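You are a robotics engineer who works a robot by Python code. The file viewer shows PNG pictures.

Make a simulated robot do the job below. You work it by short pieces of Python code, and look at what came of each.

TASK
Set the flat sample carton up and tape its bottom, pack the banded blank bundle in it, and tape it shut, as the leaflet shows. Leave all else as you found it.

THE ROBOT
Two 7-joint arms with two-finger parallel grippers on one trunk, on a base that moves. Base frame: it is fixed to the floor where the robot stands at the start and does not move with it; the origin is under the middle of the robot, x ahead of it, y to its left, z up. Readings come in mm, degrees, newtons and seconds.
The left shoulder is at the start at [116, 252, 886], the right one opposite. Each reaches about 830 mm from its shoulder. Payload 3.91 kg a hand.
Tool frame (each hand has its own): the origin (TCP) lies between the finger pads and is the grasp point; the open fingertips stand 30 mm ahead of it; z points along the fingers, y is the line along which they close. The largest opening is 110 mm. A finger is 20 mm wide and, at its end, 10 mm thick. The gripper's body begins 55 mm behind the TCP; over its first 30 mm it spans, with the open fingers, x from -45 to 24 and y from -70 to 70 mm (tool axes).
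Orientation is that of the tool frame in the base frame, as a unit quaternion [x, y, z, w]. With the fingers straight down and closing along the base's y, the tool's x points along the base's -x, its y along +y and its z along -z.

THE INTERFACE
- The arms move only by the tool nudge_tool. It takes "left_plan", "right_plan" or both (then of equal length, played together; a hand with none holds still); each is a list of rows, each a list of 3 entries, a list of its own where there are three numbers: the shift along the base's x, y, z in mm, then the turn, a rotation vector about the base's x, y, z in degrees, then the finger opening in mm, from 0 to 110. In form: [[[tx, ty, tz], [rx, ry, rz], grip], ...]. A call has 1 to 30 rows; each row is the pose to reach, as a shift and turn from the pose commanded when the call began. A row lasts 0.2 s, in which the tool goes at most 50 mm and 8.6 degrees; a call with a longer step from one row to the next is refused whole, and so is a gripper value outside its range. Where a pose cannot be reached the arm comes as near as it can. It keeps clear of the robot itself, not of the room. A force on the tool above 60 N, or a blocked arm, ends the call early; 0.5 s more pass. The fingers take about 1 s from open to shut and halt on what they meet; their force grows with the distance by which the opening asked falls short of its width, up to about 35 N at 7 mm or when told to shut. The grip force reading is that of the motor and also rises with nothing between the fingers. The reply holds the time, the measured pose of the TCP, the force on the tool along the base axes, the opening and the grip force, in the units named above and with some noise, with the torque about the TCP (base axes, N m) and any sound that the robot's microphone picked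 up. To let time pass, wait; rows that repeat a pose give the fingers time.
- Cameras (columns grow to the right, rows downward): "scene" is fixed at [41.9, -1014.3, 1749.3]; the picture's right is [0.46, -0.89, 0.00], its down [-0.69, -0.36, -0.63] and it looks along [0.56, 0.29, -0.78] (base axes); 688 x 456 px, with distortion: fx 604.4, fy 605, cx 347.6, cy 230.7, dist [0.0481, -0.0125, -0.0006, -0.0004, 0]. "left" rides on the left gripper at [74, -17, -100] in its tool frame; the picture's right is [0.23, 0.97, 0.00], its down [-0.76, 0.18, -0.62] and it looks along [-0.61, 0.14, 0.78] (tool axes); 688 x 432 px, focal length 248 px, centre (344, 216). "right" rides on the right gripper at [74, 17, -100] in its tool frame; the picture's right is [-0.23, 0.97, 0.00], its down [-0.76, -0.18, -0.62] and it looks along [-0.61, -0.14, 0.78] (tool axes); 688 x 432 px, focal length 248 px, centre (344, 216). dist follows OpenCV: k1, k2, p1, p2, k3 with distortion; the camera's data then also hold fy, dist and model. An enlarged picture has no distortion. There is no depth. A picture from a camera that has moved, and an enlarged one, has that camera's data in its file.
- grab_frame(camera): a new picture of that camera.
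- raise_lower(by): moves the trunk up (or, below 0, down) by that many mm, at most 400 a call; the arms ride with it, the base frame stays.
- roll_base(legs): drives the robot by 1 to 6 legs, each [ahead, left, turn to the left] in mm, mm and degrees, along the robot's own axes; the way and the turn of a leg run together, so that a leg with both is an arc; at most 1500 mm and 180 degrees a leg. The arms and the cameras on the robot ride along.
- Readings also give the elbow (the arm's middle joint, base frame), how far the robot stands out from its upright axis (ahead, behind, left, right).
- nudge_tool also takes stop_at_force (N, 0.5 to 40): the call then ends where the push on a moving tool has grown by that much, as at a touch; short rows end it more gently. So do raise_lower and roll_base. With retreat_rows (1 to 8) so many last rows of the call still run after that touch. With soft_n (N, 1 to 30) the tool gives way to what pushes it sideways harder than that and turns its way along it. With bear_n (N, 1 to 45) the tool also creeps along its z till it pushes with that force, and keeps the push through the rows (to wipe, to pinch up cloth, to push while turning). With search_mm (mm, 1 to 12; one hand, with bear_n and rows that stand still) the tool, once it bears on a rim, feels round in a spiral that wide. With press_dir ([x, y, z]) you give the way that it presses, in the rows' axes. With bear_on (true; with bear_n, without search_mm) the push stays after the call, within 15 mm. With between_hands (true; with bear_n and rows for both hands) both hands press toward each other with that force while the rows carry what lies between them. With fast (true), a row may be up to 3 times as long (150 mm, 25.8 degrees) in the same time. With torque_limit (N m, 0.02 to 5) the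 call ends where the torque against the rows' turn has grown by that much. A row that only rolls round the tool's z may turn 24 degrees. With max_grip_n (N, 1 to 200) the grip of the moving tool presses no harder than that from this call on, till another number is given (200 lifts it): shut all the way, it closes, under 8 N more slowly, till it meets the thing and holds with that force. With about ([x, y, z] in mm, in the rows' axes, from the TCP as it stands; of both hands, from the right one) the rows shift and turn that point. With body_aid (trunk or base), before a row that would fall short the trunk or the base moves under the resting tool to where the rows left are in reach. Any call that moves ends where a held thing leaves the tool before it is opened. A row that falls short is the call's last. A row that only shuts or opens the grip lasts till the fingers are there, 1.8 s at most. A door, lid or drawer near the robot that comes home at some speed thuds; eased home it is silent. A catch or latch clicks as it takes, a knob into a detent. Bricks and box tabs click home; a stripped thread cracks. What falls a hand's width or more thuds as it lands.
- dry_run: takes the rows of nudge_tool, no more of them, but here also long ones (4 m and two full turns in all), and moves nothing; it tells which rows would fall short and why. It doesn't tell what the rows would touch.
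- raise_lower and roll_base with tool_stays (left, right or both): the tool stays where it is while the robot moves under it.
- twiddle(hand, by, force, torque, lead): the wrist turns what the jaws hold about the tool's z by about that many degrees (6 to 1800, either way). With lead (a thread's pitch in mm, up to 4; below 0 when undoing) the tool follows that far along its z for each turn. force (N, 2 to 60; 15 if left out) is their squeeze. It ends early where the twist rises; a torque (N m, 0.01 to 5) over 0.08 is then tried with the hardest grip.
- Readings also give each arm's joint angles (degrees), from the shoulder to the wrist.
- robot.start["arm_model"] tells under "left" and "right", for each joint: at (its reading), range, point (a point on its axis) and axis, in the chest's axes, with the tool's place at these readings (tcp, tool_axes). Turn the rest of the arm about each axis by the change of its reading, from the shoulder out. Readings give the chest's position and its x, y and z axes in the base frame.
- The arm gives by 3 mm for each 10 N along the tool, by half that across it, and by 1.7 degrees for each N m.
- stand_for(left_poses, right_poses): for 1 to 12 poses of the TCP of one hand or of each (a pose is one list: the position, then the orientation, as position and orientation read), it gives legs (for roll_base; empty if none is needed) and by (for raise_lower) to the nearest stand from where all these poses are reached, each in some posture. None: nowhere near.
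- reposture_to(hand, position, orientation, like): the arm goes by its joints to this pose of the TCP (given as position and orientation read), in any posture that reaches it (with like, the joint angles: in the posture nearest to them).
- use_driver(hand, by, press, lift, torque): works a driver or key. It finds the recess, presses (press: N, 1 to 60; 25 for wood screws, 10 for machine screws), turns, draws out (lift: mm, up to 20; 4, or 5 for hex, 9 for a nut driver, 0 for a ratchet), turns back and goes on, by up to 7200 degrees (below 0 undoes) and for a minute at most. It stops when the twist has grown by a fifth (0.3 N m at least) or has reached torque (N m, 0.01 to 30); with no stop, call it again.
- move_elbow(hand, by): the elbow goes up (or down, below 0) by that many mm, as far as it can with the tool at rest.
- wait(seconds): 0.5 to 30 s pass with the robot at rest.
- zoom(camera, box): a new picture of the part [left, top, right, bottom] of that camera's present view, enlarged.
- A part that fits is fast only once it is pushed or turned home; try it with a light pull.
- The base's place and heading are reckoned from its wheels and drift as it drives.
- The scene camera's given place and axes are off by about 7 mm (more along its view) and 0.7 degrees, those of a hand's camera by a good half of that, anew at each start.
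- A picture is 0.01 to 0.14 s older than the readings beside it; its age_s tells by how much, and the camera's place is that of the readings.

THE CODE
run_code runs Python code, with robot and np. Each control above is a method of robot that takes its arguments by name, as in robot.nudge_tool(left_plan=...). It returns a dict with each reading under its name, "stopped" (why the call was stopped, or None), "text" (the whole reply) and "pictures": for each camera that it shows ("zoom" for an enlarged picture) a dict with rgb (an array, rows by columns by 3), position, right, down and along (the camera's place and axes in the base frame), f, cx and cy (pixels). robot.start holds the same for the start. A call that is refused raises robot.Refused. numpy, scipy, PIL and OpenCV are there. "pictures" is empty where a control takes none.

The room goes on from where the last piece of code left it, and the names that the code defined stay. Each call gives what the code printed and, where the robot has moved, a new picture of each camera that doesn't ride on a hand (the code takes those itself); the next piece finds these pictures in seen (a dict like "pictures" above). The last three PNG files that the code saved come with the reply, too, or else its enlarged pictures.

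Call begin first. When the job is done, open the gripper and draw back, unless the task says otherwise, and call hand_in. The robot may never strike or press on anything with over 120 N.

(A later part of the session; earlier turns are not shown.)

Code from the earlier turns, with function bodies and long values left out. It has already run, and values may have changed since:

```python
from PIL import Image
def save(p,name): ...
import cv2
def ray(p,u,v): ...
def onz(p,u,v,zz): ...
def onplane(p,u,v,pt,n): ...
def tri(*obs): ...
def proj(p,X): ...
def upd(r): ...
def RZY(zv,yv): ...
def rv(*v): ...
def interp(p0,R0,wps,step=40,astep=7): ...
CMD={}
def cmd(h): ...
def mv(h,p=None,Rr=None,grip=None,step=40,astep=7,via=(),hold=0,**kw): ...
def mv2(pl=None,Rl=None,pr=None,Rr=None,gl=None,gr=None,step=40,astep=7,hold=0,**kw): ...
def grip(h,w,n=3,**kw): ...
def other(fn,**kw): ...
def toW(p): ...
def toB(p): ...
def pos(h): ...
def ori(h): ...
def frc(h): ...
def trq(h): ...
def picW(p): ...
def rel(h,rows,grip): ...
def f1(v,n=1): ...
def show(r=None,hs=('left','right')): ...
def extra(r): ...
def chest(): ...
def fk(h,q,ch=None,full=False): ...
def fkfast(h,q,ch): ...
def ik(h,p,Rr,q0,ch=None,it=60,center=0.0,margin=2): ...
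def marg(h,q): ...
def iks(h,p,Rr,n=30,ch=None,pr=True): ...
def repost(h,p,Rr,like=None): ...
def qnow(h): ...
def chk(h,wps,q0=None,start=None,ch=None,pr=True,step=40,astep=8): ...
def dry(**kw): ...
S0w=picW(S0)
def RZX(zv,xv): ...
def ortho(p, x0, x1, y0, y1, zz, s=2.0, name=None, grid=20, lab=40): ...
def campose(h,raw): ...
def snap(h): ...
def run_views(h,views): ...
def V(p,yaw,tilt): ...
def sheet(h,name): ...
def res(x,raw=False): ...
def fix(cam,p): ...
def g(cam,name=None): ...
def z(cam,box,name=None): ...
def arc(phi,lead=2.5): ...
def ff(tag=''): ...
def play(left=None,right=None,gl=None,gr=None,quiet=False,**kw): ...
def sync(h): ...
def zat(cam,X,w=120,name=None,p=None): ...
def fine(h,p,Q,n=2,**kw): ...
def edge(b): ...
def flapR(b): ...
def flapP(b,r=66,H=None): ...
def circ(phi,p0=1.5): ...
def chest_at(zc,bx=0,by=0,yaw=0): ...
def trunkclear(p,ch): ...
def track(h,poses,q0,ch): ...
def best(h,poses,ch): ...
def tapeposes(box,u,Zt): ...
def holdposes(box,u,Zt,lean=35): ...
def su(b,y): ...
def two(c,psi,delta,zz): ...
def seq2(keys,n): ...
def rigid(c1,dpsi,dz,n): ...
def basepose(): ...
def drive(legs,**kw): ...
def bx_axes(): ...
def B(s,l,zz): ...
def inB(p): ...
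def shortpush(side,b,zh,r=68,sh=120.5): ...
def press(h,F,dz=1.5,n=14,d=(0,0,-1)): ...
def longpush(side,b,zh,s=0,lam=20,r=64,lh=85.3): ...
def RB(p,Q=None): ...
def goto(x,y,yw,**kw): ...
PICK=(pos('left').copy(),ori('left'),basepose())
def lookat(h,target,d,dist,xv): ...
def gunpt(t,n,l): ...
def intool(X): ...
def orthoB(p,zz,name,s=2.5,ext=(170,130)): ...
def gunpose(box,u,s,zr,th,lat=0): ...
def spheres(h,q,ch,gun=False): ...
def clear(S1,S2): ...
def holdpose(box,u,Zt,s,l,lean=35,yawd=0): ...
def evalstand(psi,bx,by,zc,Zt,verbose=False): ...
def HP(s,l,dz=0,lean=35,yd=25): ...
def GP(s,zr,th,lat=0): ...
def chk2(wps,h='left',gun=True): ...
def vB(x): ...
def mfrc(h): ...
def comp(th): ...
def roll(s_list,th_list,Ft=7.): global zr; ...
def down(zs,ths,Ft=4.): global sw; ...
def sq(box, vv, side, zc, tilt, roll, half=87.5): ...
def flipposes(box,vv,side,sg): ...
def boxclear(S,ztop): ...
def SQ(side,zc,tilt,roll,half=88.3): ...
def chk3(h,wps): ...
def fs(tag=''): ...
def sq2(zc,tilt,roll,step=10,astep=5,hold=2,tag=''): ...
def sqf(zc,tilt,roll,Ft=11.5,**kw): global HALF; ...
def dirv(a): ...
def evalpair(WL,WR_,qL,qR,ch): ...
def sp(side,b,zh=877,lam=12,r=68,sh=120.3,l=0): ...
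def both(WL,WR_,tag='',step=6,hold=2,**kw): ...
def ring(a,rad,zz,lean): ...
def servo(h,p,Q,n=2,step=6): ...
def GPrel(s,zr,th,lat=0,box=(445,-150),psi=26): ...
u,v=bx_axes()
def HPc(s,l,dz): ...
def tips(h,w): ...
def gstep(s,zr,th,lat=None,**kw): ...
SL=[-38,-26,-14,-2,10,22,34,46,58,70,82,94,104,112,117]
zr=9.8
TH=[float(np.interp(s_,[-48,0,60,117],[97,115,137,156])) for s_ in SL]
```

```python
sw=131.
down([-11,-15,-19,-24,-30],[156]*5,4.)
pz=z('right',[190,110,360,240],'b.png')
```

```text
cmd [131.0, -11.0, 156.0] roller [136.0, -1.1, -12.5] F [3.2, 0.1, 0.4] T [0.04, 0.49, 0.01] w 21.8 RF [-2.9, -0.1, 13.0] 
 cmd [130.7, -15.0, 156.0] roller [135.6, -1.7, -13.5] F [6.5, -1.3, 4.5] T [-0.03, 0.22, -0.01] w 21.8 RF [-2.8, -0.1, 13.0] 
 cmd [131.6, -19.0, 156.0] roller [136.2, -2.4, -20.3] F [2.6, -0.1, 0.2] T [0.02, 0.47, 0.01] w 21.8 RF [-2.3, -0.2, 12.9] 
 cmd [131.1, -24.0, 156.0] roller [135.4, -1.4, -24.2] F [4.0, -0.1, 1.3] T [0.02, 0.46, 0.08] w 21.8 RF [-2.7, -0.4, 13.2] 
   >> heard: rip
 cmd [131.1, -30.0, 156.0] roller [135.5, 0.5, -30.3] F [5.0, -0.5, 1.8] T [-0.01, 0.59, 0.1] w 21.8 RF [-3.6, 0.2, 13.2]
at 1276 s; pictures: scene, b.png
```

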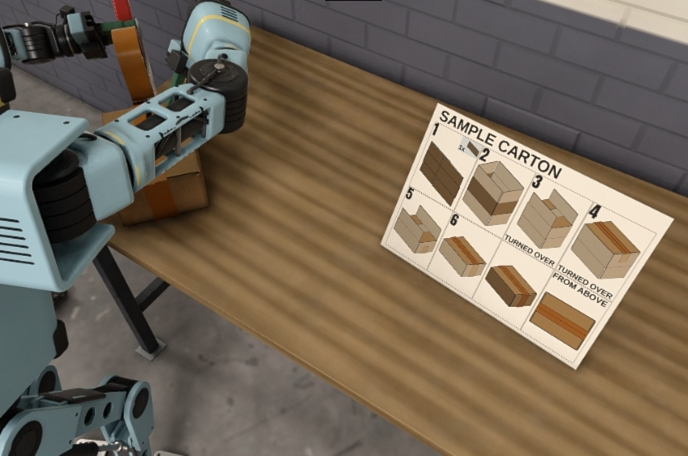

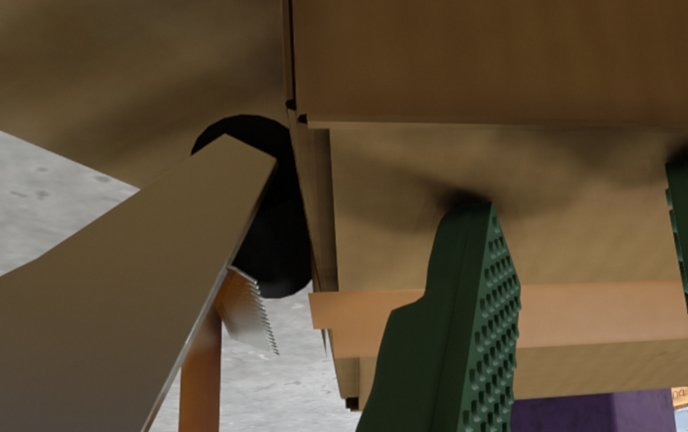

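```python
down([-37,-44,-51,-56,-60],[156,155,154,153,152],4.)
print(qnow('left'))
pz=z('right',[170,60,390,240],'b.png')
```

```text
cmd [131.5, -37.0, 156.0] roller [136.0, -1.1, -37.6] F [4.0, -0.4, 1.1] T [-0.0, 0.42, 0.1] w 21.8 RF [-2.9, 0.1, 12.7] 
 cmd [131.5, -44.0, 155.0] roller [136.4, -0.6, -44.4] F [4.3, 0.1, 1.7] T [-0.04, 0.48, 0.2] w 21.8 RF [-2.4, 0.1, 13.1] 
   >> heard: rip
 cmd [131.6, -51.0, 154.0] roller [136.1, -1.4, -53.3] F [3.0, 0.0, 0.9] T [-0.01, 0.5, 0.16] w 21.8 RF [-2.0, -0.4, 13.2] 
 cmd [131.2, -56.0, 153.0] roller [136.1, -1.8, -58.1] F [5.4, -0.4, 1.7] T [0.05, 0.55, 0.08] w 21.8 RF [-2.7, 0.4, 12.7] 
   >> heard: snap, rip
 cmd [131.7, -60.0, 152.0] roller [136.8, -1.3, -61.6] F [3.5, 0.0, 1.1] T [-0.02, 0.53, 0.12] w 21.8 RF [-2.7, -0.0, 12.9] 
[  94.4   11.1 -102.1   43.4   35.    36.6  -71.4]
at 1281 s; pictures: scene, b.png
```

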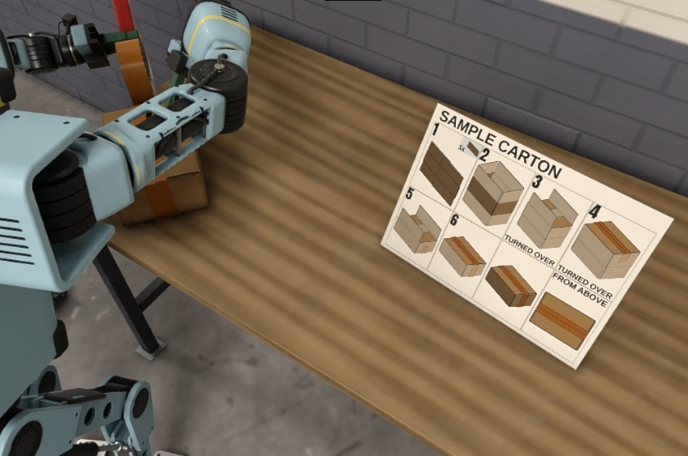

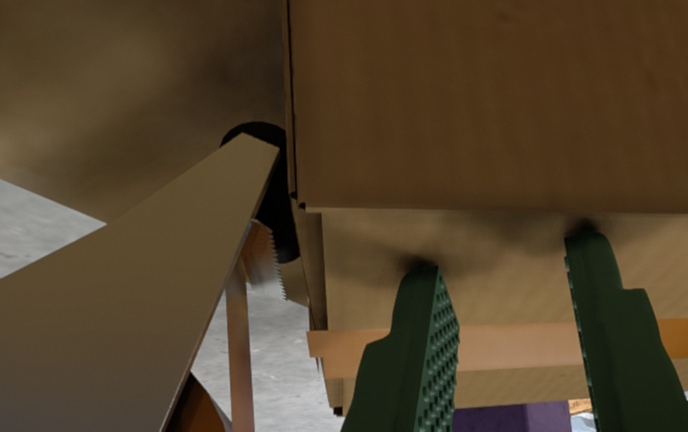

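```python
import io,contextlib
def gs2(*a,**k):
    buf=io.StringIO()
    with contextlib.redirect_stdout(buf): F=gstep(*a,**k)
    print(buf.getvalue(),end='');return F,buf.getvalue()
for s_,th in ((133,147),(134,142),(134.5,138),(134.5,135),(134.5,132.5),(134.5,130),(134.5,128)):
    F,tx=gs2(s_,-60,th,step=3,hold=2)
    if 'snap' in tx or np.linalg.norm(F)>9: break
pz=z('right',[170,60,390,240],'b.png')
```

```text
cmd [133.0, -60.0, 147.0] roller [137.0, -0.9, -60.4] F [2.1, 0.4, 0.3] T [-0.08, 0.47, 0.15] w 21.8 RF [-2.1, -0.6, 13.2] 
 cmd [134.0, -60.0, 142.0] roller [137.4, -0.5, -61.0] F [1.6, -0.8, -0.7] T [0.06, 0.54, 0.04] w 21.8 RF [-2.4, -0.4, 12.9] 
 cmd [134.5, -60.0, 138.0] roller [137.5, -2.2, -62.7] F [1.4, -0.6, 0.6] T [0.06, 0.49, 0.0] w 21.8 RF [-2.6, 0.2, 12.6] 
 cmd [134.5, -60.0, 135.0] roller [138.2, -1.8, -62.5] F [2.5, 0.3, 0.4] T [0.05, 0.55, 0.07] w 21.8 RF [-2.4, -0.4, 12.3] 
 cmd [134.5, -60.0, 132.5] roller [137.8, -1.0, -59.9] F [1.3, 0.2, 0.1] T [0.01, 0.47, 0.05] w 21.8 RF [-2.0, -0.2, 12.3] 
 cmd [134.5, -60.0, 130.0] roller [138.3, -1.4, -61.1] F [2.7, 0.0, 0.8] T [0.0, 0.58, 0.08] w 21.8 RF [-2.1, -0.2, 12.5] 
   >> heard: snap
at 1289 s; pictures: scene, b.png
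```

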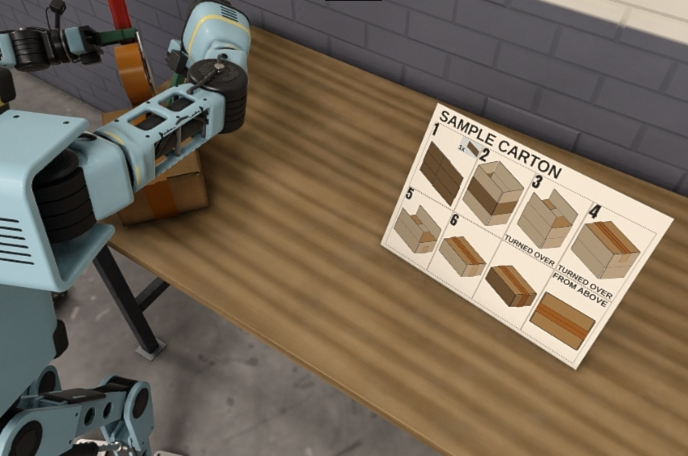

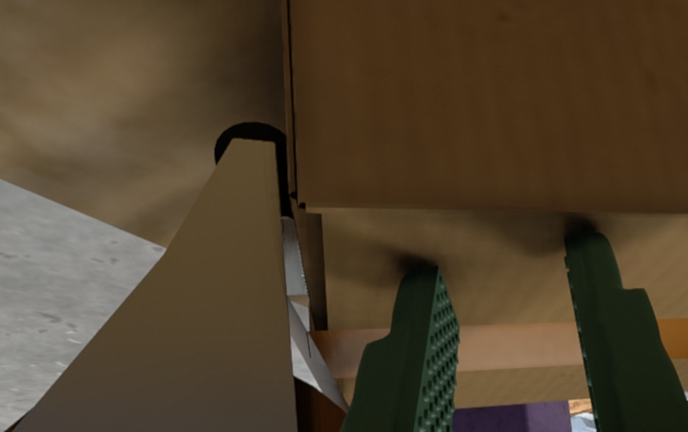

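```python
gs2(139,-60,130,step=2);gs2(146,-60,131,step=3);gs2(160,-58,134,step=5)
pz=z('right',[130,40,390,240],'a.png')
chk2([GP(170,40,130,-30),GP(170,110,120,-130)])
```

```text
cmd [139.0, -60.0, 130.0] roller [141.3, -1.7, -59.1] F [0.1, -0.1, 0.3] T [0.05, 0.25, 0.0] w 21.8 RF [-2.0, -0.1, 12.4] 
 cmd [146.0, -60.0, 131.0] roller [148.1, -1.2, -62.2] F [-0.0, 0.2, 0.4] T [0.02, 0.23, 0.01] w 21.8 RF [-1.9, 0.0, 12.8] 
 cmd [160.0, -58.0, 134.0] roller [162.5, -0.8, -59.3] F [-0.1, -0.1, 0.3] T [0.01, 0.23, -0.03] w 21.8 RF [-2.0, 0.1, 12.2] 
   [765.0, 341.0, 1085.0] [108.0, 27.0, -98.0, 74.0, 33.0, 19.0, -86.0] err 0.0 marg 42 clear 24
   [670.0, 385.0, 1168.0] [118.0, 46.0, -98.0, 99.0, 27.0, 12.0, -84.0] err 0.0 marg 45 clear 72
at 1294 s; pictures: scene, a.png
```

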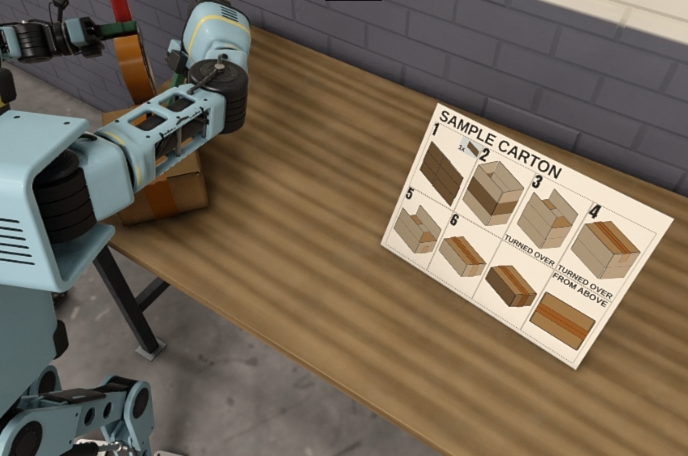

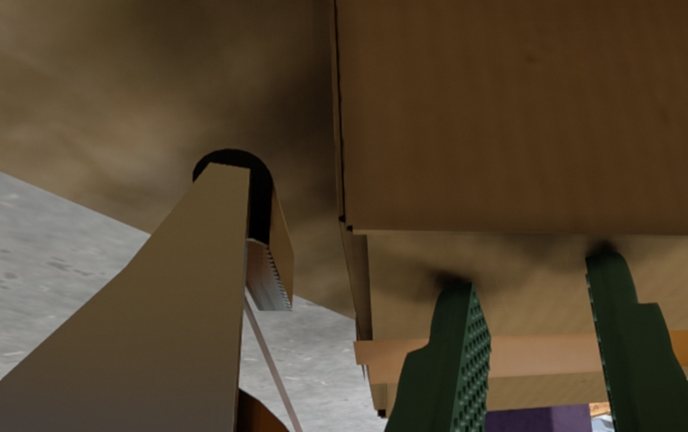

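```python
mv('left',*GP(175,40,132,-30),step=12,astep=4,quiet=True)
mv('left',*GP(190,120,120,-150),step=20,astep=4,quiet=True)
mv('right',cmd('right')[0]+[0,0,25],step=4,hold=1,quiet=True)
mv('right',B(0,10,1040),RZX([0,0,-1],v),grip=110,step=20,astep=6,hold=3)
pr=g('right','a.png');orthoB(pr,884.5,'b.png')
```

```text
t 1302.9 stopped: None baseW [144.9, 87.0] 22.1 chestW [176.2, 98.1, 1183.4]
  right [626.2, 116.5, 1038.6] z [0.0, -0.0, -1.0] y [-0.66, -0.75, 0.0] F [-0.0, -0.6, -0.1] T [0.0, 0.0, -0.01] w 110.1 gf 0.1
    q [115.5, 38.4, -84.1, 109.6, 94.5, -96.4, -45.0] elb [620.0, -190.0, 1191.0]
at 1303 s; pictures: scene, a.png, b.png
```

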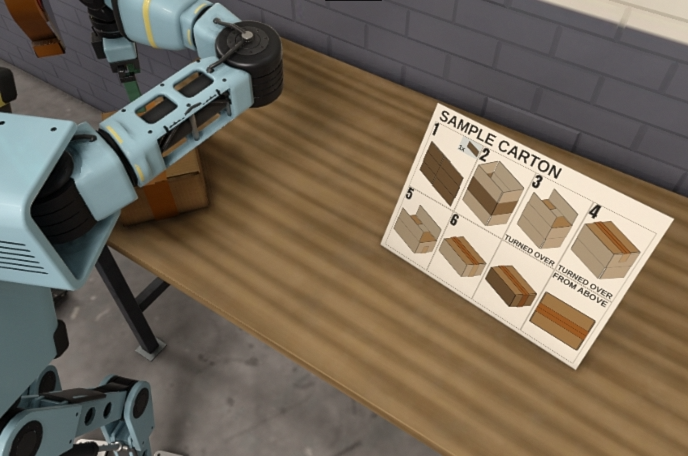

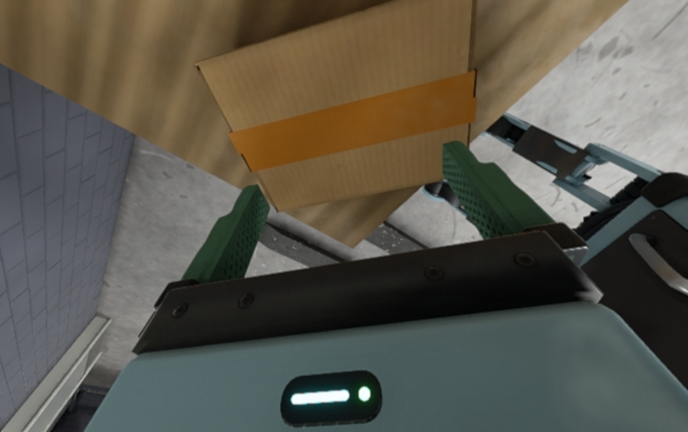

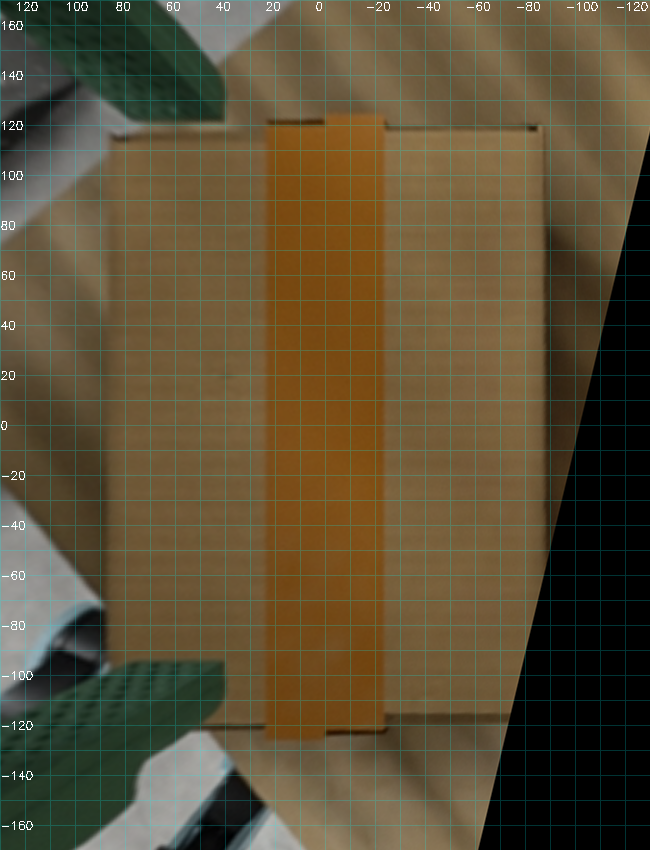

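```python
Qi=RZX([0,0,-1],dirv(20))
chk2([(B(150,110,1030),RZX([0,0,-1],dirv(0))),(B(200,60,930),Qi)],'right')
dry(right=[(B(150,110,1030),RZX([0,0,-1],dirv(0))),(B(200,60,930),Qi)])
```

```text
[801.0, 164.0, 1030.0] [117.0, 20.0, -89.0, 57.0, 92.0, -94.0, -121.0] err 0.0 marg 19 clear 107
   [797.0, 235.0, 930.0] [108.0, 5.0, -91.0, 37.0, 88.0, -85.0, -145.0] err 0.0 marg 23 clear 90
every row is in reach
at 1303 s; pictures: scene
```

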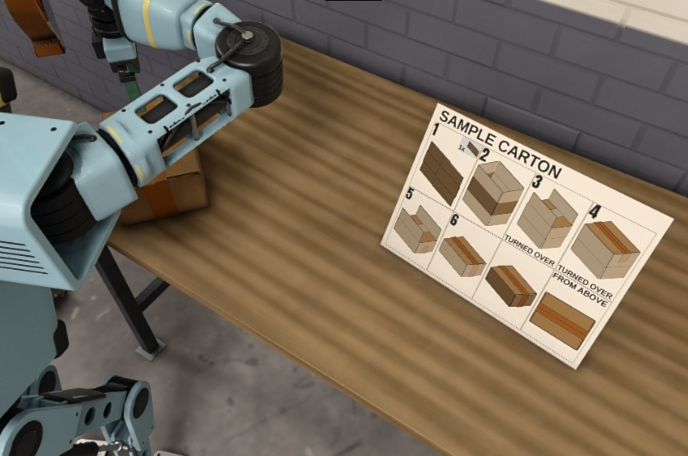

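```python
mv('right',B(200,60,930),Qi,via=[(B(150,110,1030),RZX([0,0,-1],dirv(0)))],step=25,astep=6,hold=3)
pr=g('right','a.png');pz=zat('right',B(122,0,835),220,'b.png')
```

```text
t 1306.3 stopped: None baseW [144.9, 87.0] 22.1 chestW [176.3, 99.1, 1184.3]
  right [796.7, 234.5, 927.0] z [0.0, -0.01, -1.0] y [0.34, -0.94, 0.01] F [-0.0, 0.2, -0.1] T [0.02, -0.02, 0.0] w 110.1 gf 0.1
    q [106.2, 4.5, -87.7, 36.6, 84.5, -86.1, -145.3] elb [596.0, 3.0, 1142.0]
at 1306 s; pictures: scene, a.png, b.png
```

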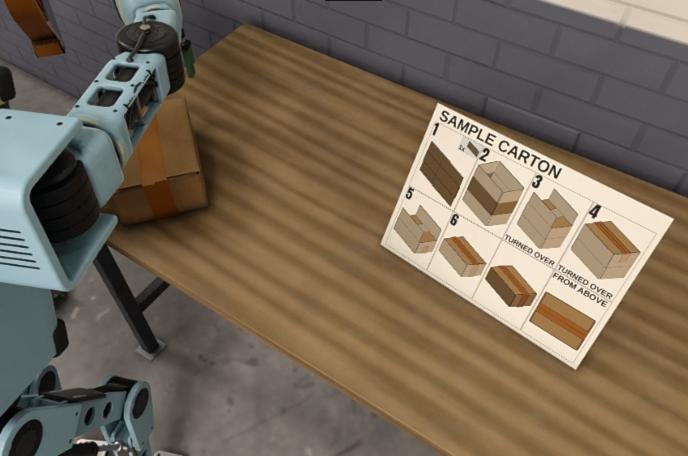

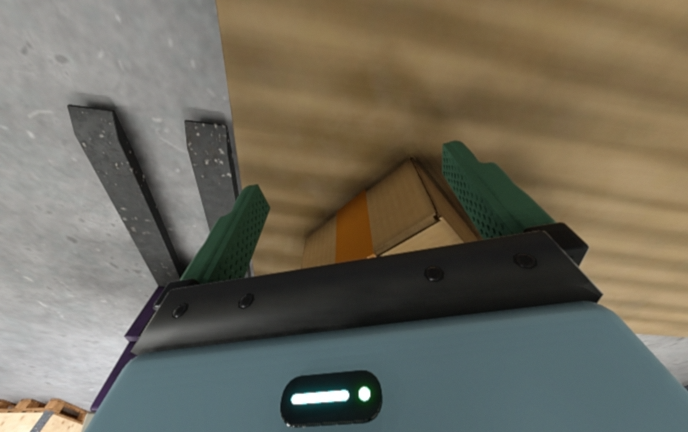

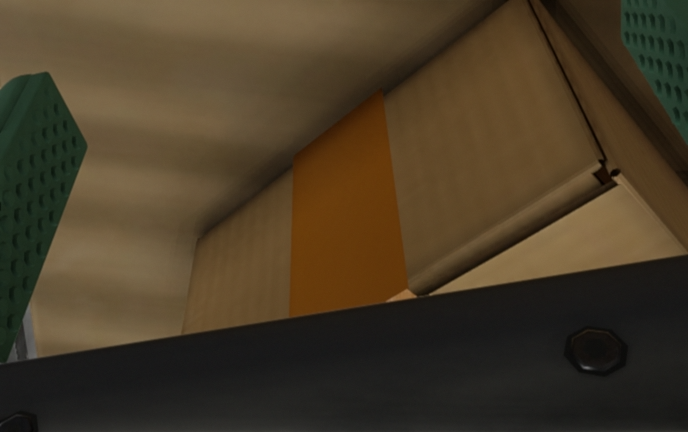

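```python
mv('right',*RB([400,-330,1100],RZX([0,0,-1],dirv(-70))),via=[(B(150,130,1040),RZX([0,0,-1],dirv(0)))],grip=60,step=30,astep=7,hold=1)
print(PICK)
Qg=RZX([0,0,-1],[0.321,-0.947,0])
for st in ((205,-350,-40.6),(195,-350,-45),(205,-300,-35)):
    ch=chest_at(1180,*st);print(st)
    iks('left',[1014.4,-112.4,814],Qg,n=14,ch=ch)
print(qnow('left'),pos('left'))
```

```text
t 1309.9 stopped: None baseW [144.9, 87.1] 22.1 chestW [176.8, 99.9, 1184.4]
  right [639.5, -70.4, 1099.2] z [0.0, -0.0, -1.0] y [-0.74, -0.67, -0.0] F [0.1, 1.2, -0.3] T [-0.03, 0.02, 0.0] w 59.9 gf 0.0
    q [121.7, 68.8, -79.4, 120.2, 102.6, -104.7, -56.2] elb [537.0, -353.0, 1206.0]
(array([1014.4, -112.4,  813.1]), Rotation.from_matrix(array([[ 0.3, -0.9,  0. ],
                            [-0.9, -0.3, -0. ],
                            [ 0. ,  0. , -1. ]])), (array([ 218.5, -352.6,    0. ]), -40.6))
(205, -350, -40.6)
    [97.0, 32.0, 102.0, 30.0, 96.0, 76.0, -95.0] elb [731.0, -205.0, 1082.0] m 28
    [94.0, 31.0, 94.0, 30.0, -75.0, -78.0, 85.0] elb [728.0, -205.0, 1074.0] m 28
    [-64.0, 132.0, -0.0, 34.0, -1.0, 57.0, -78.0] elb [739.0, -148.0, 1146.0] m 2
(195, -350, -45)
    [76.0, 63.0, -52.0, 30.0, -100.0, 77.0, -65.0] elb [715.0, -107.0, 1079.0] m 28
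    [95.0, 38.0, 104.0, 30.0, 97.0, 76.0, -96.0] elb [732.0, -210.0, 1082.0] m 28
    [90.0, 37.0, 91.0, 29.0, -67.0, -80.0, 85.0] elb [728.0, -208.0, 1068.0] m 27
    [71.0, 44.0, 36.0, 29.0, -2.0, -90.0, 99.0] elb [711.0, -163.0, 1034.0] m 25
(205, -300, -35)
    [97.0, 30.0, 98.0, 11.0, 94.0, 75.0, -78.0] elb [715.0, -118.0, 1085.0] m 9
    [95.0, 40.0, -78.0, 11.0, 88.0, -75.0, 113.0] elb [715.0, -118.0, 1085.0] m 9
    [93.0, 30.0, 59.0, 11.0, -45.0, -79.0, 104.0] elb [715.0, -118.0, 1085.0] m 9
    [94.0, 39.0, -71.0, 11.0, -99.0, 75.0, -67.0] elb [715.0, -118.0, 1085.0] m 9
[ 122.1   47.4 -103.3   95.9   28.2   17.6  -83.6] [ 670.   414.  1176.8]
at 1310 s; pictures: scene
```

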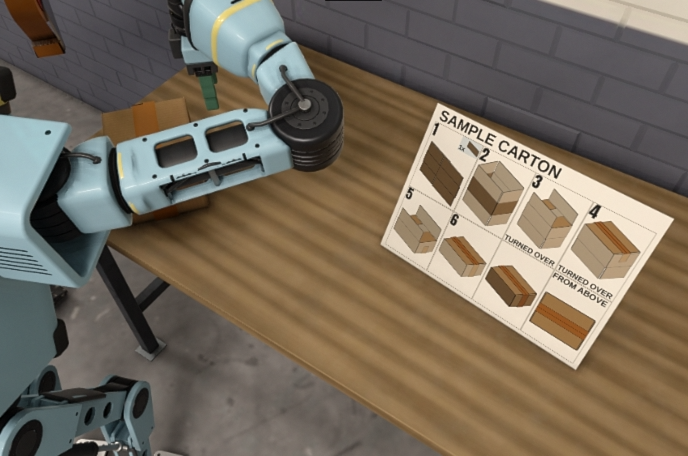

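```python
pc,Qc=RB([560,230,1080],RZX([0,0,-1],dirv(-30)))
o=iks('left',pc,Qc,n=14)
Qa=RZX(v*0.7+[0,0,-0.7],u+[0,0,0.3])
Qb_=RZX([0,0,-1],u)
P1=RB([600,200,1130])[0]
chk2([(P1,RZX(v,u+[0,0,0.3])),(P1,Qa),(pc,Qb_),(pc,Qc)])
for st in ((212,-352,-42),(215,-352,-40.6)):
    ch=chest_at(1180,*st)
    for zz in (814,880,950):
        q,e,ea,pts=ik('left',np.array([1014.4,-112.4,zz]),Qg,np.array([76,63,-52,40,-100,77,-60.]),ch,it=60,center=0.03);print(st,zz,f1(q,0),round(e,1))
```

```text
[128.0, 37.0, -98.0, 84.0, -78.0, 93.0, 16.0] elb [285.0, 608.0, 1248.0] m 22
    [123.0, 37.0, -90.0, 84.0, 98.0, -97.0, -163.0] elb [288.0, 610.0, 1228.0] m 9
    [-45.0, 144.0, 71.0, 84.0, 109.0, -87.0, -166.0] elb [282.0, 600.0, 1278.0] m 3
    [-43.0, 145.0, 68.0, 84.0, -69.0, 85.0, 14.0] elb [281.0, 597.0, 1286.0] m 2
   [626.0, 498.0, 1130.0] [123.0, 57.0, -113.0, 94.0, 29.0, 31.0, -45.0] err 0.0 marg 34 clear 318
   [626.0, 498.0, 1130.0] [156.0, 38.0, -143.0, 89.0, -15.0, 39.0, 20.0] err 0.0 marg 4 clear 382
   [577.0, 511.0, 1080.0] [150.0, 28.0, -134.0, 84.0, -53.0, 73.0, 64.0] err 0.0 marg 4 clear 384
   [577.0, 511.0, 1080.0] [135.0, 36.0, -108.0, 84.0, -72.0, 87.0, 14.0] err 0.0 marg 17 clear 388
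(212, -352, -42) 814 [76.0, 64.0, -55.0, 38.0, -99.0, 77.0, -59.0] 0.0
(212, -352, -42) 880 [80.0, 70.0, -55.0, 48.0, -99.0, 84.0, -55.0] 0.0
(212, -352, -42) 950 [88.0, 73.0, -55.0, 52.0, -102.0, 93.0, -53.0] 0.0
(215, -352, -40.6) 814 [77.0, 63.0, -56.0, 38.0, -100.0, 77.0, -59.0] 0.0
(215, -352, -40.6) 880 [82.0, 68.0, -56.0, 48.0, -100.0, 84.0, -54.0] 0.0
(215, -352, -40.6) 950 [89.0, 71.0, -56.0, 52.0, -103.0, 93.0, -53.0] 0.0
at 1310 s; pictures: none, as the robot has not moved
```

```python
pc2=pc+[0,0,40]
q1,e,ea,_=ik('left',pc2,Qc,np.array([128,37,-98,84,-78,93,16.]),chest(),it=40,center=0.02);q0=qnow('left');ch=chest()
SR=spheres('right',qnow('right'),ch)
for f in np.linspace(0,1,9):
    S=spheres('left',q0+(q1-q0)*f,ch,True)
    print(round(f,2),'roller',f1(S[-1,:3],0),'box',round(boxclear(S,885)),'right',round(clear(S,SR)),'trunk',round(trunkclear(S[-1,:3],ch)))
repost('left',pc2,Qc,q1)
```

```text
0.0 roller [635.0, 366.0, 1002.0] box 122 right 312 trunk 425
0.12 roller [612.0, 352.0, 1013.0] box 125 right 295 trunk 395
0.25 roller [578.0, 355.0, 1012.0] box 134 right 293 trunk 369
0.38 roller [541.0, 379.0, 1005.0] box 158 right 306 trunk 348
0.5 roller [506.0, 420.0, 1002.0] box 200 right 316 trunk 334
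0.62 roller [475.0, 470.0, 1011.0] box 216 right 321 trunk 331
0.75 roller [448.0, 518.0, 1036.0] box 236 right 353 trunk 333
0.88 roller [424.0, 554.0, 1073.0] box 263 right 388 trunk 333
1.0 roller [403.0, 570.0, 1115.0] box 293 right 388 trunk 323
t 1313.5 stopped: None baseW [144.9, 87.0] 22.1 chestW [176.6, 99.1, 1181.3]
  left [579.7, 512.2, 1120.2] z [0.0, -0.0, -1.0] y [-0.14, -0.99, 0.0] F [-0.3, 0.7, -4.1] T [0.04, -0.3, -0.04] w 21.8 gf 34.9
    q [132.1, 35.7, -96.1, 80.5, -75.6, 97.2, 14.5] elb [284.0, 599.0, 1260.0]
at 1314 s; pictures: scene
```

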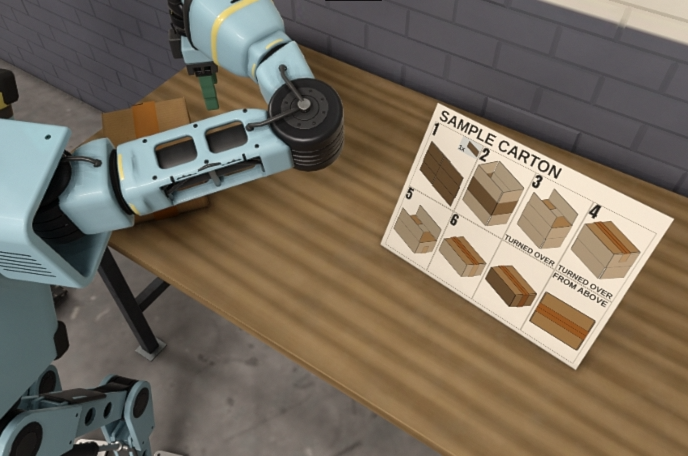

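```python
goto(150,-350,-41)
CMD.clear()
pl=g('left','a.png');pr=g('right','b.png')
ortho(pr,250,650,-1000,-560,779,1.6,'c.png',grid=20,lab=40)
```

```text
t 1320.3 stopped: None baseW [157.8, -354.2] -41.5 chestW [183.1, -378.0, 1180.8]
  left [730.0, -553.9, 1119.4] z [0.0, 0.0, -1.0] y [-0.95, -0.32, -0.0] F [0.1, -0.1, -3.8] T [-0.19, -0.16, -0.02] w 21.8 gf 35.5
    q [132.1, 35.5, -96.2, 80.4, -75.7, 97.4, 14.6] elb [678.0, -250.0, 1260.0]
  right [236.3, -866.5, 1098.3] z [-0.0, -0.0, -1.0] y [-0.93, 0.37, 0.0] F [0.2, 0.5, -0.3] T [-0.04, -0.03, 0.02] w 59.9 gf 0.1
    q [124.8, 68.9, -81.7, 120.2, 103.5, -104.4, -56.3] elb [-60.0, -899.0, 1208.0]
at 1320 s; pictures: scene, a.png, b.png, c.png
```

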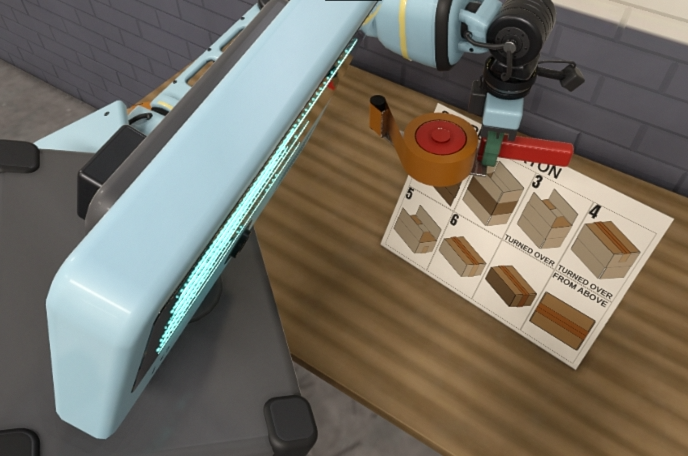

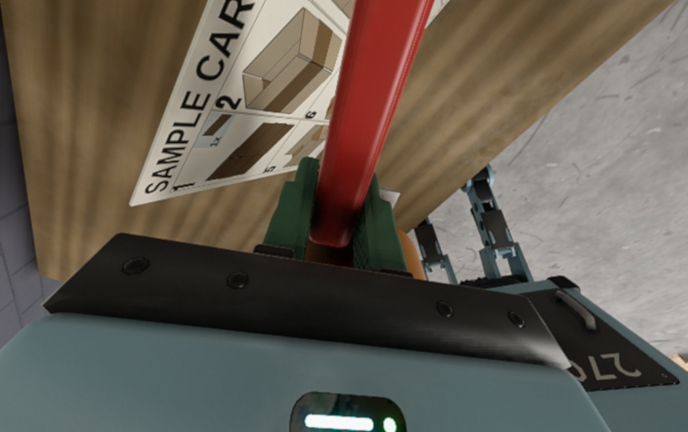

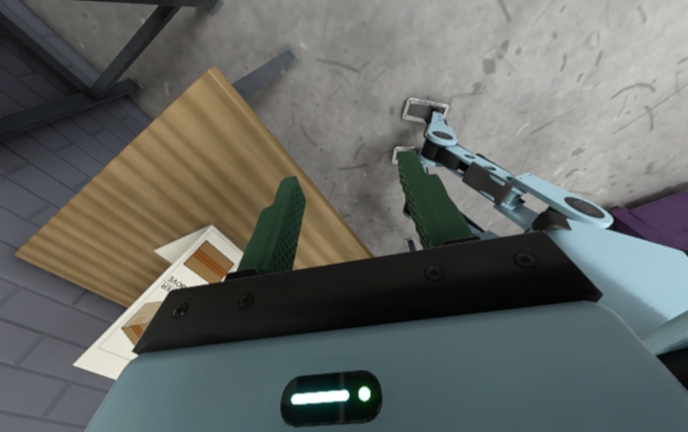

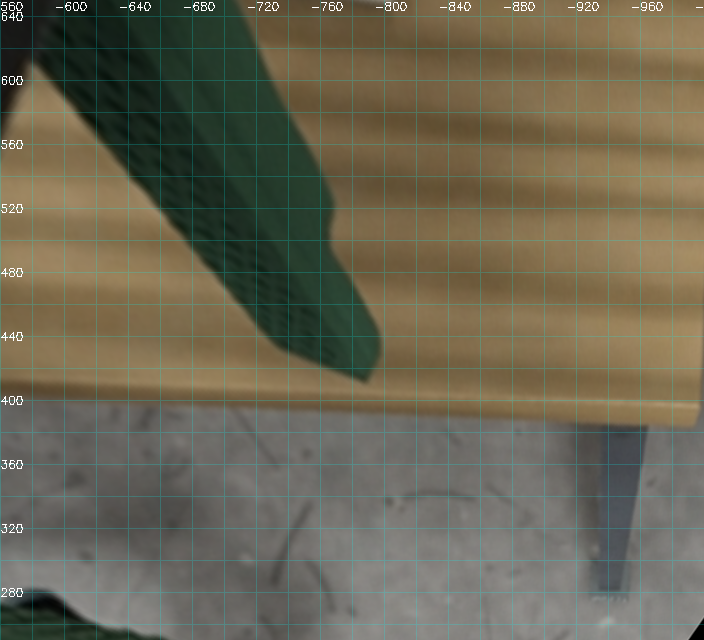

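```python
sN=z('scene',[355,80,585,215],'a.png')
im=np.asarray(S0w['rgb']).astype('uint8')[55:145,255:415];Image.fromarray(cv2.resize(im,None,fx=5,fy=5,interpolation=cv2.INTER_CUBIC)).save('b.png')
print(pos('left'),ori('left').apply([1,0,0]))
```

```text
[ 730.  -553.9 1119.4] [ 0.3 -0.9 -0. ]
at 1320 s; pictures: a.png, b.png
```

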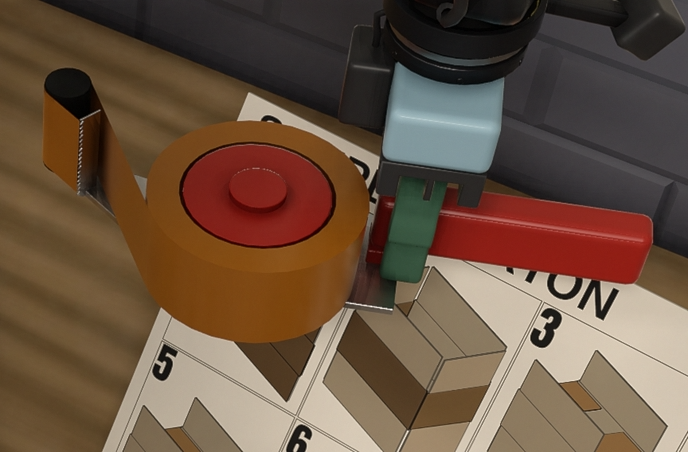

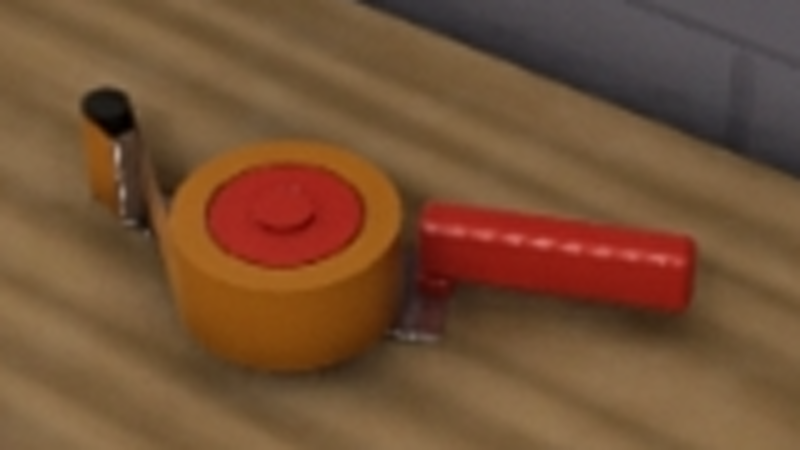

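```python
dz=pos('left')[2]-814.8
now=[onz(sN,68,83,835+dz),onz(sN,258,195,835+dz),onz(sN,645,243,829+dz)]
org=[onz(S0w,255+(x+.5)/5-.5,55+(y+.5)/5-.5,zz) for x,y,zz in ((107,106,835),(285,215,835),(688,262,829))]
for a_,b_ in zip(now,org): print(f1(a_),f1(b_))
def ang(d): return np.degrees(np.arctan2(d[1],d[0]))
print('dir now',ang(now[2]-now[0]),np.linalg.norm(now[2]-now[0]),'org',ang(org[2]-org[0]),np.linalg.norm(org[2]-org[0]))
rc=gunpt(0,0,0);print('roller odo',rc,'tool x',ang(ori('left').apply([1,0,0])))
he=pos('left')+ori('left').apply([106,10,0]);print('odo dir',ang(he-rc))
# table edge as the scene camera sees it
e1=onz(S0w,291,352,779);e2=onz(S0w,450,455,779);print(e1,e2,ang(e2-e1))
e1=onz(pr,216,68,779);e2=onz(pr,366,255,779);print(e1,e2,ang(e1-e2))
```

```text
[713.9, -343.6, 1139.6] [987.3, 99.8, 835.0]
[691.1, -467.0, 1139.6] [967.0, -20.9, 835.0]
[769.4, -638.2, 1133.6] [1048.0, -194.7, 829.0]
dir now -79.3198851688935 299.87458622015924 org -78.35928022913619 300.70503042313874
roller odo [ 706.1 -371.  1115.2] tool x -71.48686957363762
odo dir -80.47709520320025
[ 424.7 -355.5  779. ] [ 417.5 -673.2  779. ] -91.3065272347406
[ 384.6 -991.3  779. ] [ 419.4 -516.2  779. ] -94.18046917441501
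at 1320 s; pictures: none, as the robot has not moved
```

```python
PH=np.array([1017.5,-115.5,815.]);QH=RZX([0,0,-1],dirv(-70.7))
for st in ((206,-350,-41.5),(206,-350,-48),(206,-380,-48),(206,-330,-48)):
  for zc in (1180,1150):
    q,e,ea,pts=ik('left',PH,QH,np.array([76,63,-52,40,-100,77,-60.]),chest_at(zc,*st),it=60,center=0.03);print(st,zc,f1(q,0),round(e,1))
mv('left',[760,-250,1100],QH,step=25,hold=1)
```

```text
(206, -350, -41.5) 1180 [80.0, 60.0, -57.0, 31.0, -101.0, 77.0, -62.0] 0.0
(206, -350, -41.5) 1150 [81.0, 65.0, -56.0, 40.0, -100.0, 80.0, -58.0] 0.0
(206, -350, -48) 1180 [66.0, 72.0, -52.0, 41.0, -92.0, 74.0, -59.0] 0.0
(206, -350, -48) 1150 [67.0, 77.0, -50.0, 47.0, -91.0, 76.0, -56.0] 0.0
(206, -380, -48) 1180 [65.0, 73.0, -51.0, 36.0, -90.0, 74.0, -64.0] 0.0
(206, -380, -48) 1150 [65.0, 78.0, -50.0, 44.0, -88.0, 76.0, -61.0] 0.0
(206, -330, -48) 1180 [67.0, 71.0, -52.0, 43.0, -93.0, 74.0, -56.0] 0.0
(206, -330, -48) 1150 [68.0, 76.0, -51.0, 49.0, -92.0, 77.0, -53.0] 0.0
t 1323.6 stopped: None baseW [157.8, -354.2] -41.4 chestW [182.4, -375.6, 1182.7]
  left [756.4, -250.8, 1100.0] z [0.0, -0.0, -1.0] y [-0.95, -0.33, -0.0] F [-1.1, -0.6, -3.9] T [-0.23, -0.19, -0.01] w 21.8 gf 35.0
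    q [134.4, 84.6, -92.5, 110.7, -81.2, 106.9, -2.5] elb [621.0, 12.0, 1196.0]
at 1324 s; pictures: scene
```

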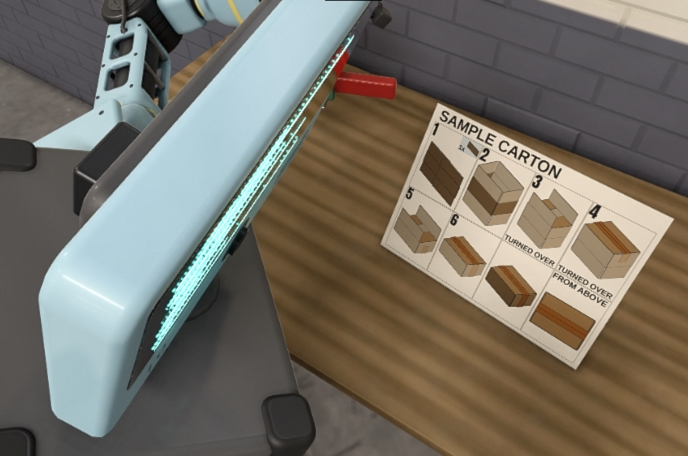

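```python
goto(205,-346,-41.4)
CMD.clear()
wps=[([930,-140,1000],QH),(PH+[-10,0,90],QH),(PH+[0,0,25],QH)]
chk3('left',wps+[(PH,QH)]);dry(left=wps+[(PH,QH)])
print(boxclear(spheres('left',ik('left',PH,QH,np.array([76,63,-52,40,-100,77,-60.]),chest(),it=60)[0],chest(),True),885))
```

```text
t 1325.2 stopped: None baseW [201.9, -346.3] -41.4 chestW [227.8, -369.6, 1183.7]
  left [801.5, -245.4, 1101.5] z [0.0, -0.0, -1.0] y [-0.94, -0.33, 0.0] F [0.0, -0.2, -4.0] T [-0.2, -0.21, -0.02] w 21.8 gf 35.2
    q [134.4, 84.5, -92.4, 110.6, -81.1, 107.0, -2.0] elb [668.0, 20.0, 1195.0]
  right [282.8, -858.8, 1098.9] z [-0.0, -0.0, -1.0] y [-0.93, 0.37, 0.0] F [0.2, -0.1, 0.3] T [0.03, -0.01, 0.01] w 59.9 gf 0.0
    q [124.3, 68.9, -82.1, 120.1, 103.2, -104.0, -56.4] elb [-15.0, -891.0, 1209.0]
   left [930.0, -140.0, 1000.0] [118.0, 86.0, -93.0, 81.0, -90.0, 92.0, -34.0] err 0.0 marg 10 above table 190 elb [666.0, 20.0, 1179.0]
   left [1008.0, -116.0, 905.0] [104.0, 71.0, -94.0, 48.0, -83.0, 79.0, -53.0] err 0.0 marg 26 above table 95 elb [711.0, -53.0, 1152.0]
   left [1018.0, -116.0, 840.0] [94.0, 62.0, -93.0, 32.0, -78.0, 73.0, -61.0] err 0.0 marg 30 above table 30 elb [722.0, -95.0, 1116.0]
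   left [1018.0, -116.0, 815.0] [90.0, 58.0, -91.0, 25.0, -76.0, 71.0, -65.0] err 0.0 marg 23 above table 5 elb [723.0, -114.0, 1099.0]
every row is in reach
168.73318552739156
at 1325 s; pictures: scene
```

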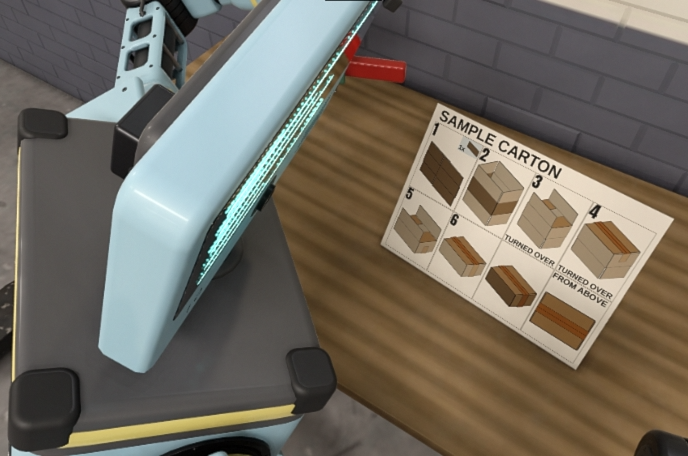

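```python
mv('left',*wps[1],via=[wps[0]],step=22,hold=1,quiet=True)
mv('left',*wps[2],step=10,hold=3,stop_at_force=6)
s=g('scene')
a0=np.asarray(S0w['rgb']).astype('uint8')[45:145,255:425];a1=np.asarray(s['rgb']).astype('uint8')[45:145,255:425]
Image.fromarray(np.vstack([cv2.resize(x,None,fx=4,fy=4,interpolation=cv2.INTER_CUBIC) for x in (a0,a1)])).save('a.png')
pl=g('left','b.png')
```

```text
t 1332.7 stopped: None baseW [202.0, -346.2] -41.4 chestW [229.6, -369.1, 1181.9]
  left [1019.5, -113.1, 838.3] z [-0.0, -0.0, -1.0] y [-0.94, -0.33, 0.0] F [0.9, -0.1, -4.0] T [-0.26, -0.14, -0.02] w 21.8 gf 35.2
    q [98.5, 62.2, -103.2, 32.6, -71.1, 70.6, -61.5] elb [726.0, -94.0, 1124.0]
at 1333 s; pictures: scene, a.png, b.png
```

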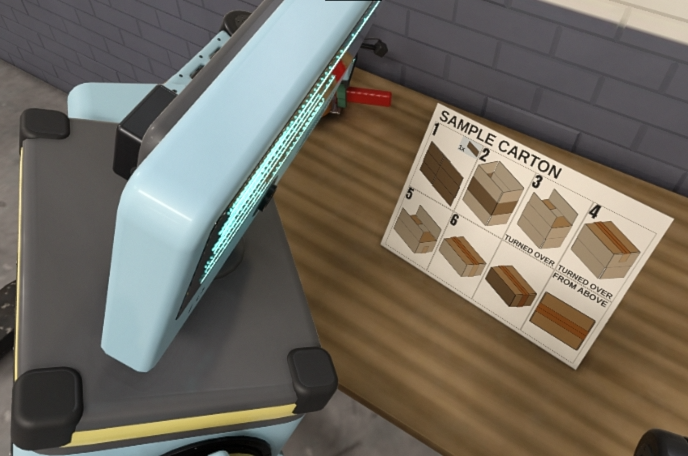

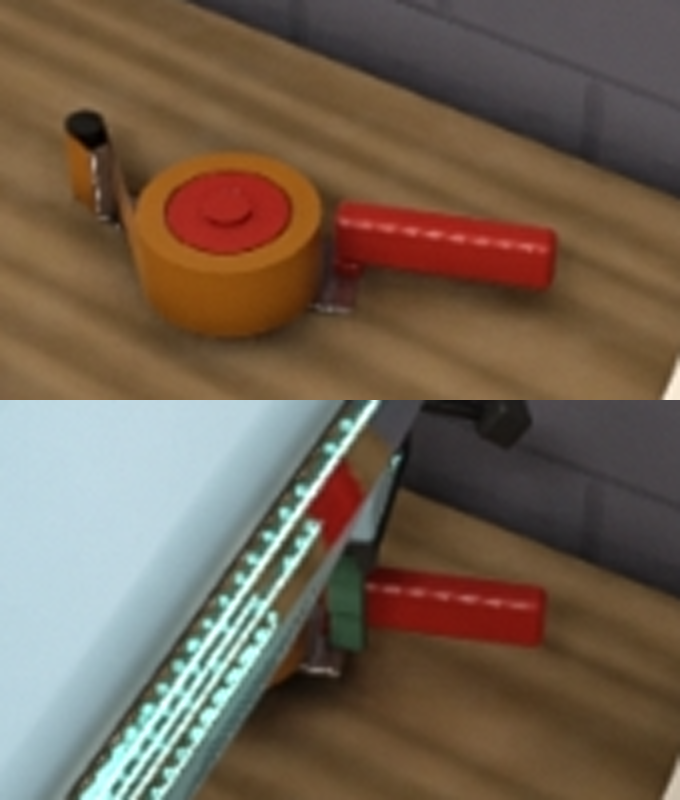

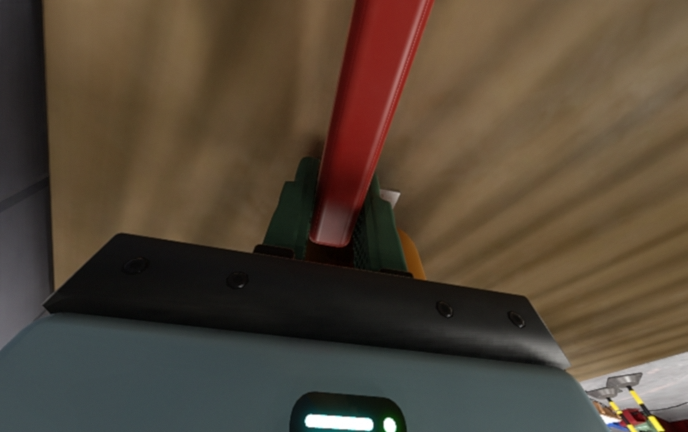

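```python
dz=pos('left')[2]-814.8
n1=onz(S0w,255+(540+.5)/4-.5,45+(207+.5)/4-.5,829+dz);o1=onz(S0w,255+(551+.5)/4-.5,45+(250+.5)/4-.5,829)
n2=onz(S0w,255+(340+.5)/4-.5,45+(275+.5)/4-.5,783+dz);o2=onz(S0w,255+(352+.5)/4-.5,45+(311+.5)/4-.5,783)
d=((o1-n1)+(o2-n2))/2;print(o1-n1,o2-n2);d[2]=0
assert np.linalg.norm(d)<25
mv('left',cmd('left')[0]+d+[0,0,-15],step=5,hold=2,quiet=True)
for i in range(12):
    mv('left',cmd('left')[0]+[0,0,-1.3],step=2,hold=2,quiet=True)
    print(f1(pos('left')),f1(mfrc('left')),f1(trq('left'),2))
    if mfrc('left')[2]>-0.3: break
```

```text
[ -4.2 -11.5 -23.5] [ -0.3  -8.5 -23.5]
[1015.9, -126.0, 822.5] [0.1, -0.3, -4.6] [-0.23, -0.18, -0.01]
[1017.0, -125.3, 821.4] [0.1, 0.2, -3.9] [-0.2, -0.21, 0.04]
[1015.3, -123.7, 821.3] [-0.2, -0.1, -4.5] [-0.2, -0.2, -0.01]
[1015.3, -123.7, 820.7] [-0.0, 0.1, -3.7] [-0.23, -0.18, 0.02]
[1016.8, -123.9, 818.3] [0.0, 0.4, -4.3] [-0.23, -0.17, -0.01]
[1017.0, -124.6, 817.8] [0.6, -0.3, -4.2] [-0.22, -0.19, 0.02]
[1017.2, -123.5, 816.6] [0.0, 0.1, -4.2] [-0.23, -0.16, 0.01]
[1016.7, -123.7, 814.7] [-0.2, 0.0, -3.8] [-0.19, -0.12, -0.01]
[1017.3, -124.0, 814.2] [0.1, 0.2, -3.9] [-0.2, -0.13, -0.02]
[1016.7, -123.9, 814.0] [0.3, 0.4, -0.8] [-0.15, -0.21, -0.05]
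[1016.3, -123.8, 813.5] [1.5, 0.2, 2.4] [-0.18, -0.17, -0.06]
at 1342 s; pictures: scene
```

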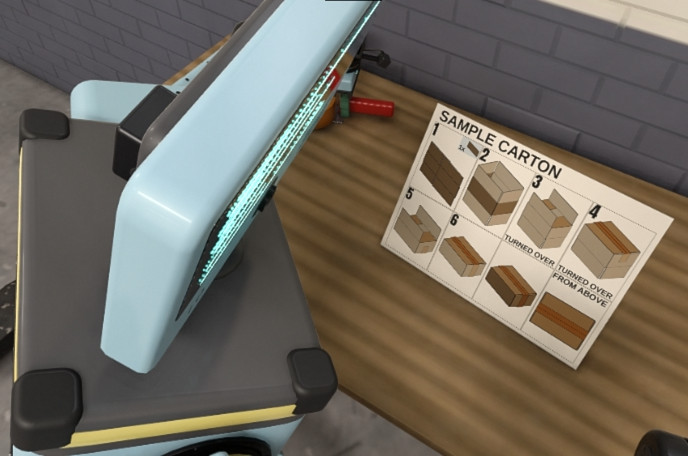

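```python
mv('left',cmd('left')[0]+[0,0,0.6],hold=1,quiet=True)
grip('left',42,4)
p0=cmd('left')[0]
mv('left',p0+[0,0,60],step=5,hold=1,stop_at_force=6)
mv('left',p0+[-5,0,110],step=12,hold=2)
pl=g('left','a.png')
```

```text
t 1344.3 stopped: None baseW [202.0, -346.2] -41.4 chestW [228.1, -369.7, 1181.1]
  left [1016.7, -123.7, 813.6] z [-0.0, 0.0, -1.0] y [-0.94, -0.33, 0.0] F [-0.7, -0.7, 0.4] T [0.01, 0.01, -0.03] w 41.9 gf 0.1
    q [94.7, 59.0, -102.1, 28.7, -69.4, 68.7, -62.5] elb [727.0, -106.0, 1105.0]
t 1347.2 stopped: None baseW [202.0, -346.2] -41.4 chestW [228.1, -369.7, 1181.1]
  left [1016.5, -124.4, 869.9] z [-0.0, -0.0, -1.0] y [-0.94, -0.33, 0.0] F [-0.1, 0.2, 0.4] T [0.01, 0.0, -0.02] w 41.9 gf 0.2
    q [104.0, 65.8, -103.0, 40.6, -76.0, 73.6, -56.2] elb [721.0, -78.0, 1144.0]
t 1348.7 stopped: None baseW [202.0, -346.2] -41.4 chestW [228.2, -369.7, 1181.0]
  left [1009.8, -122.8, 921.6] z [-0.0, 0.0, -1.0] y [-0.94, -0.33, 0.0] F [0.2, -0.2, 0.1] T [-0.04, 0.03, -0.03] w 41.9 gf 0.1
    q [111.5, 70.7, -102.1, 48.7, -81.4, 79.6, -52.0] elb [713.0, -57.0, 1165.0]
at 1349 s; pictures: scene, a.png
```

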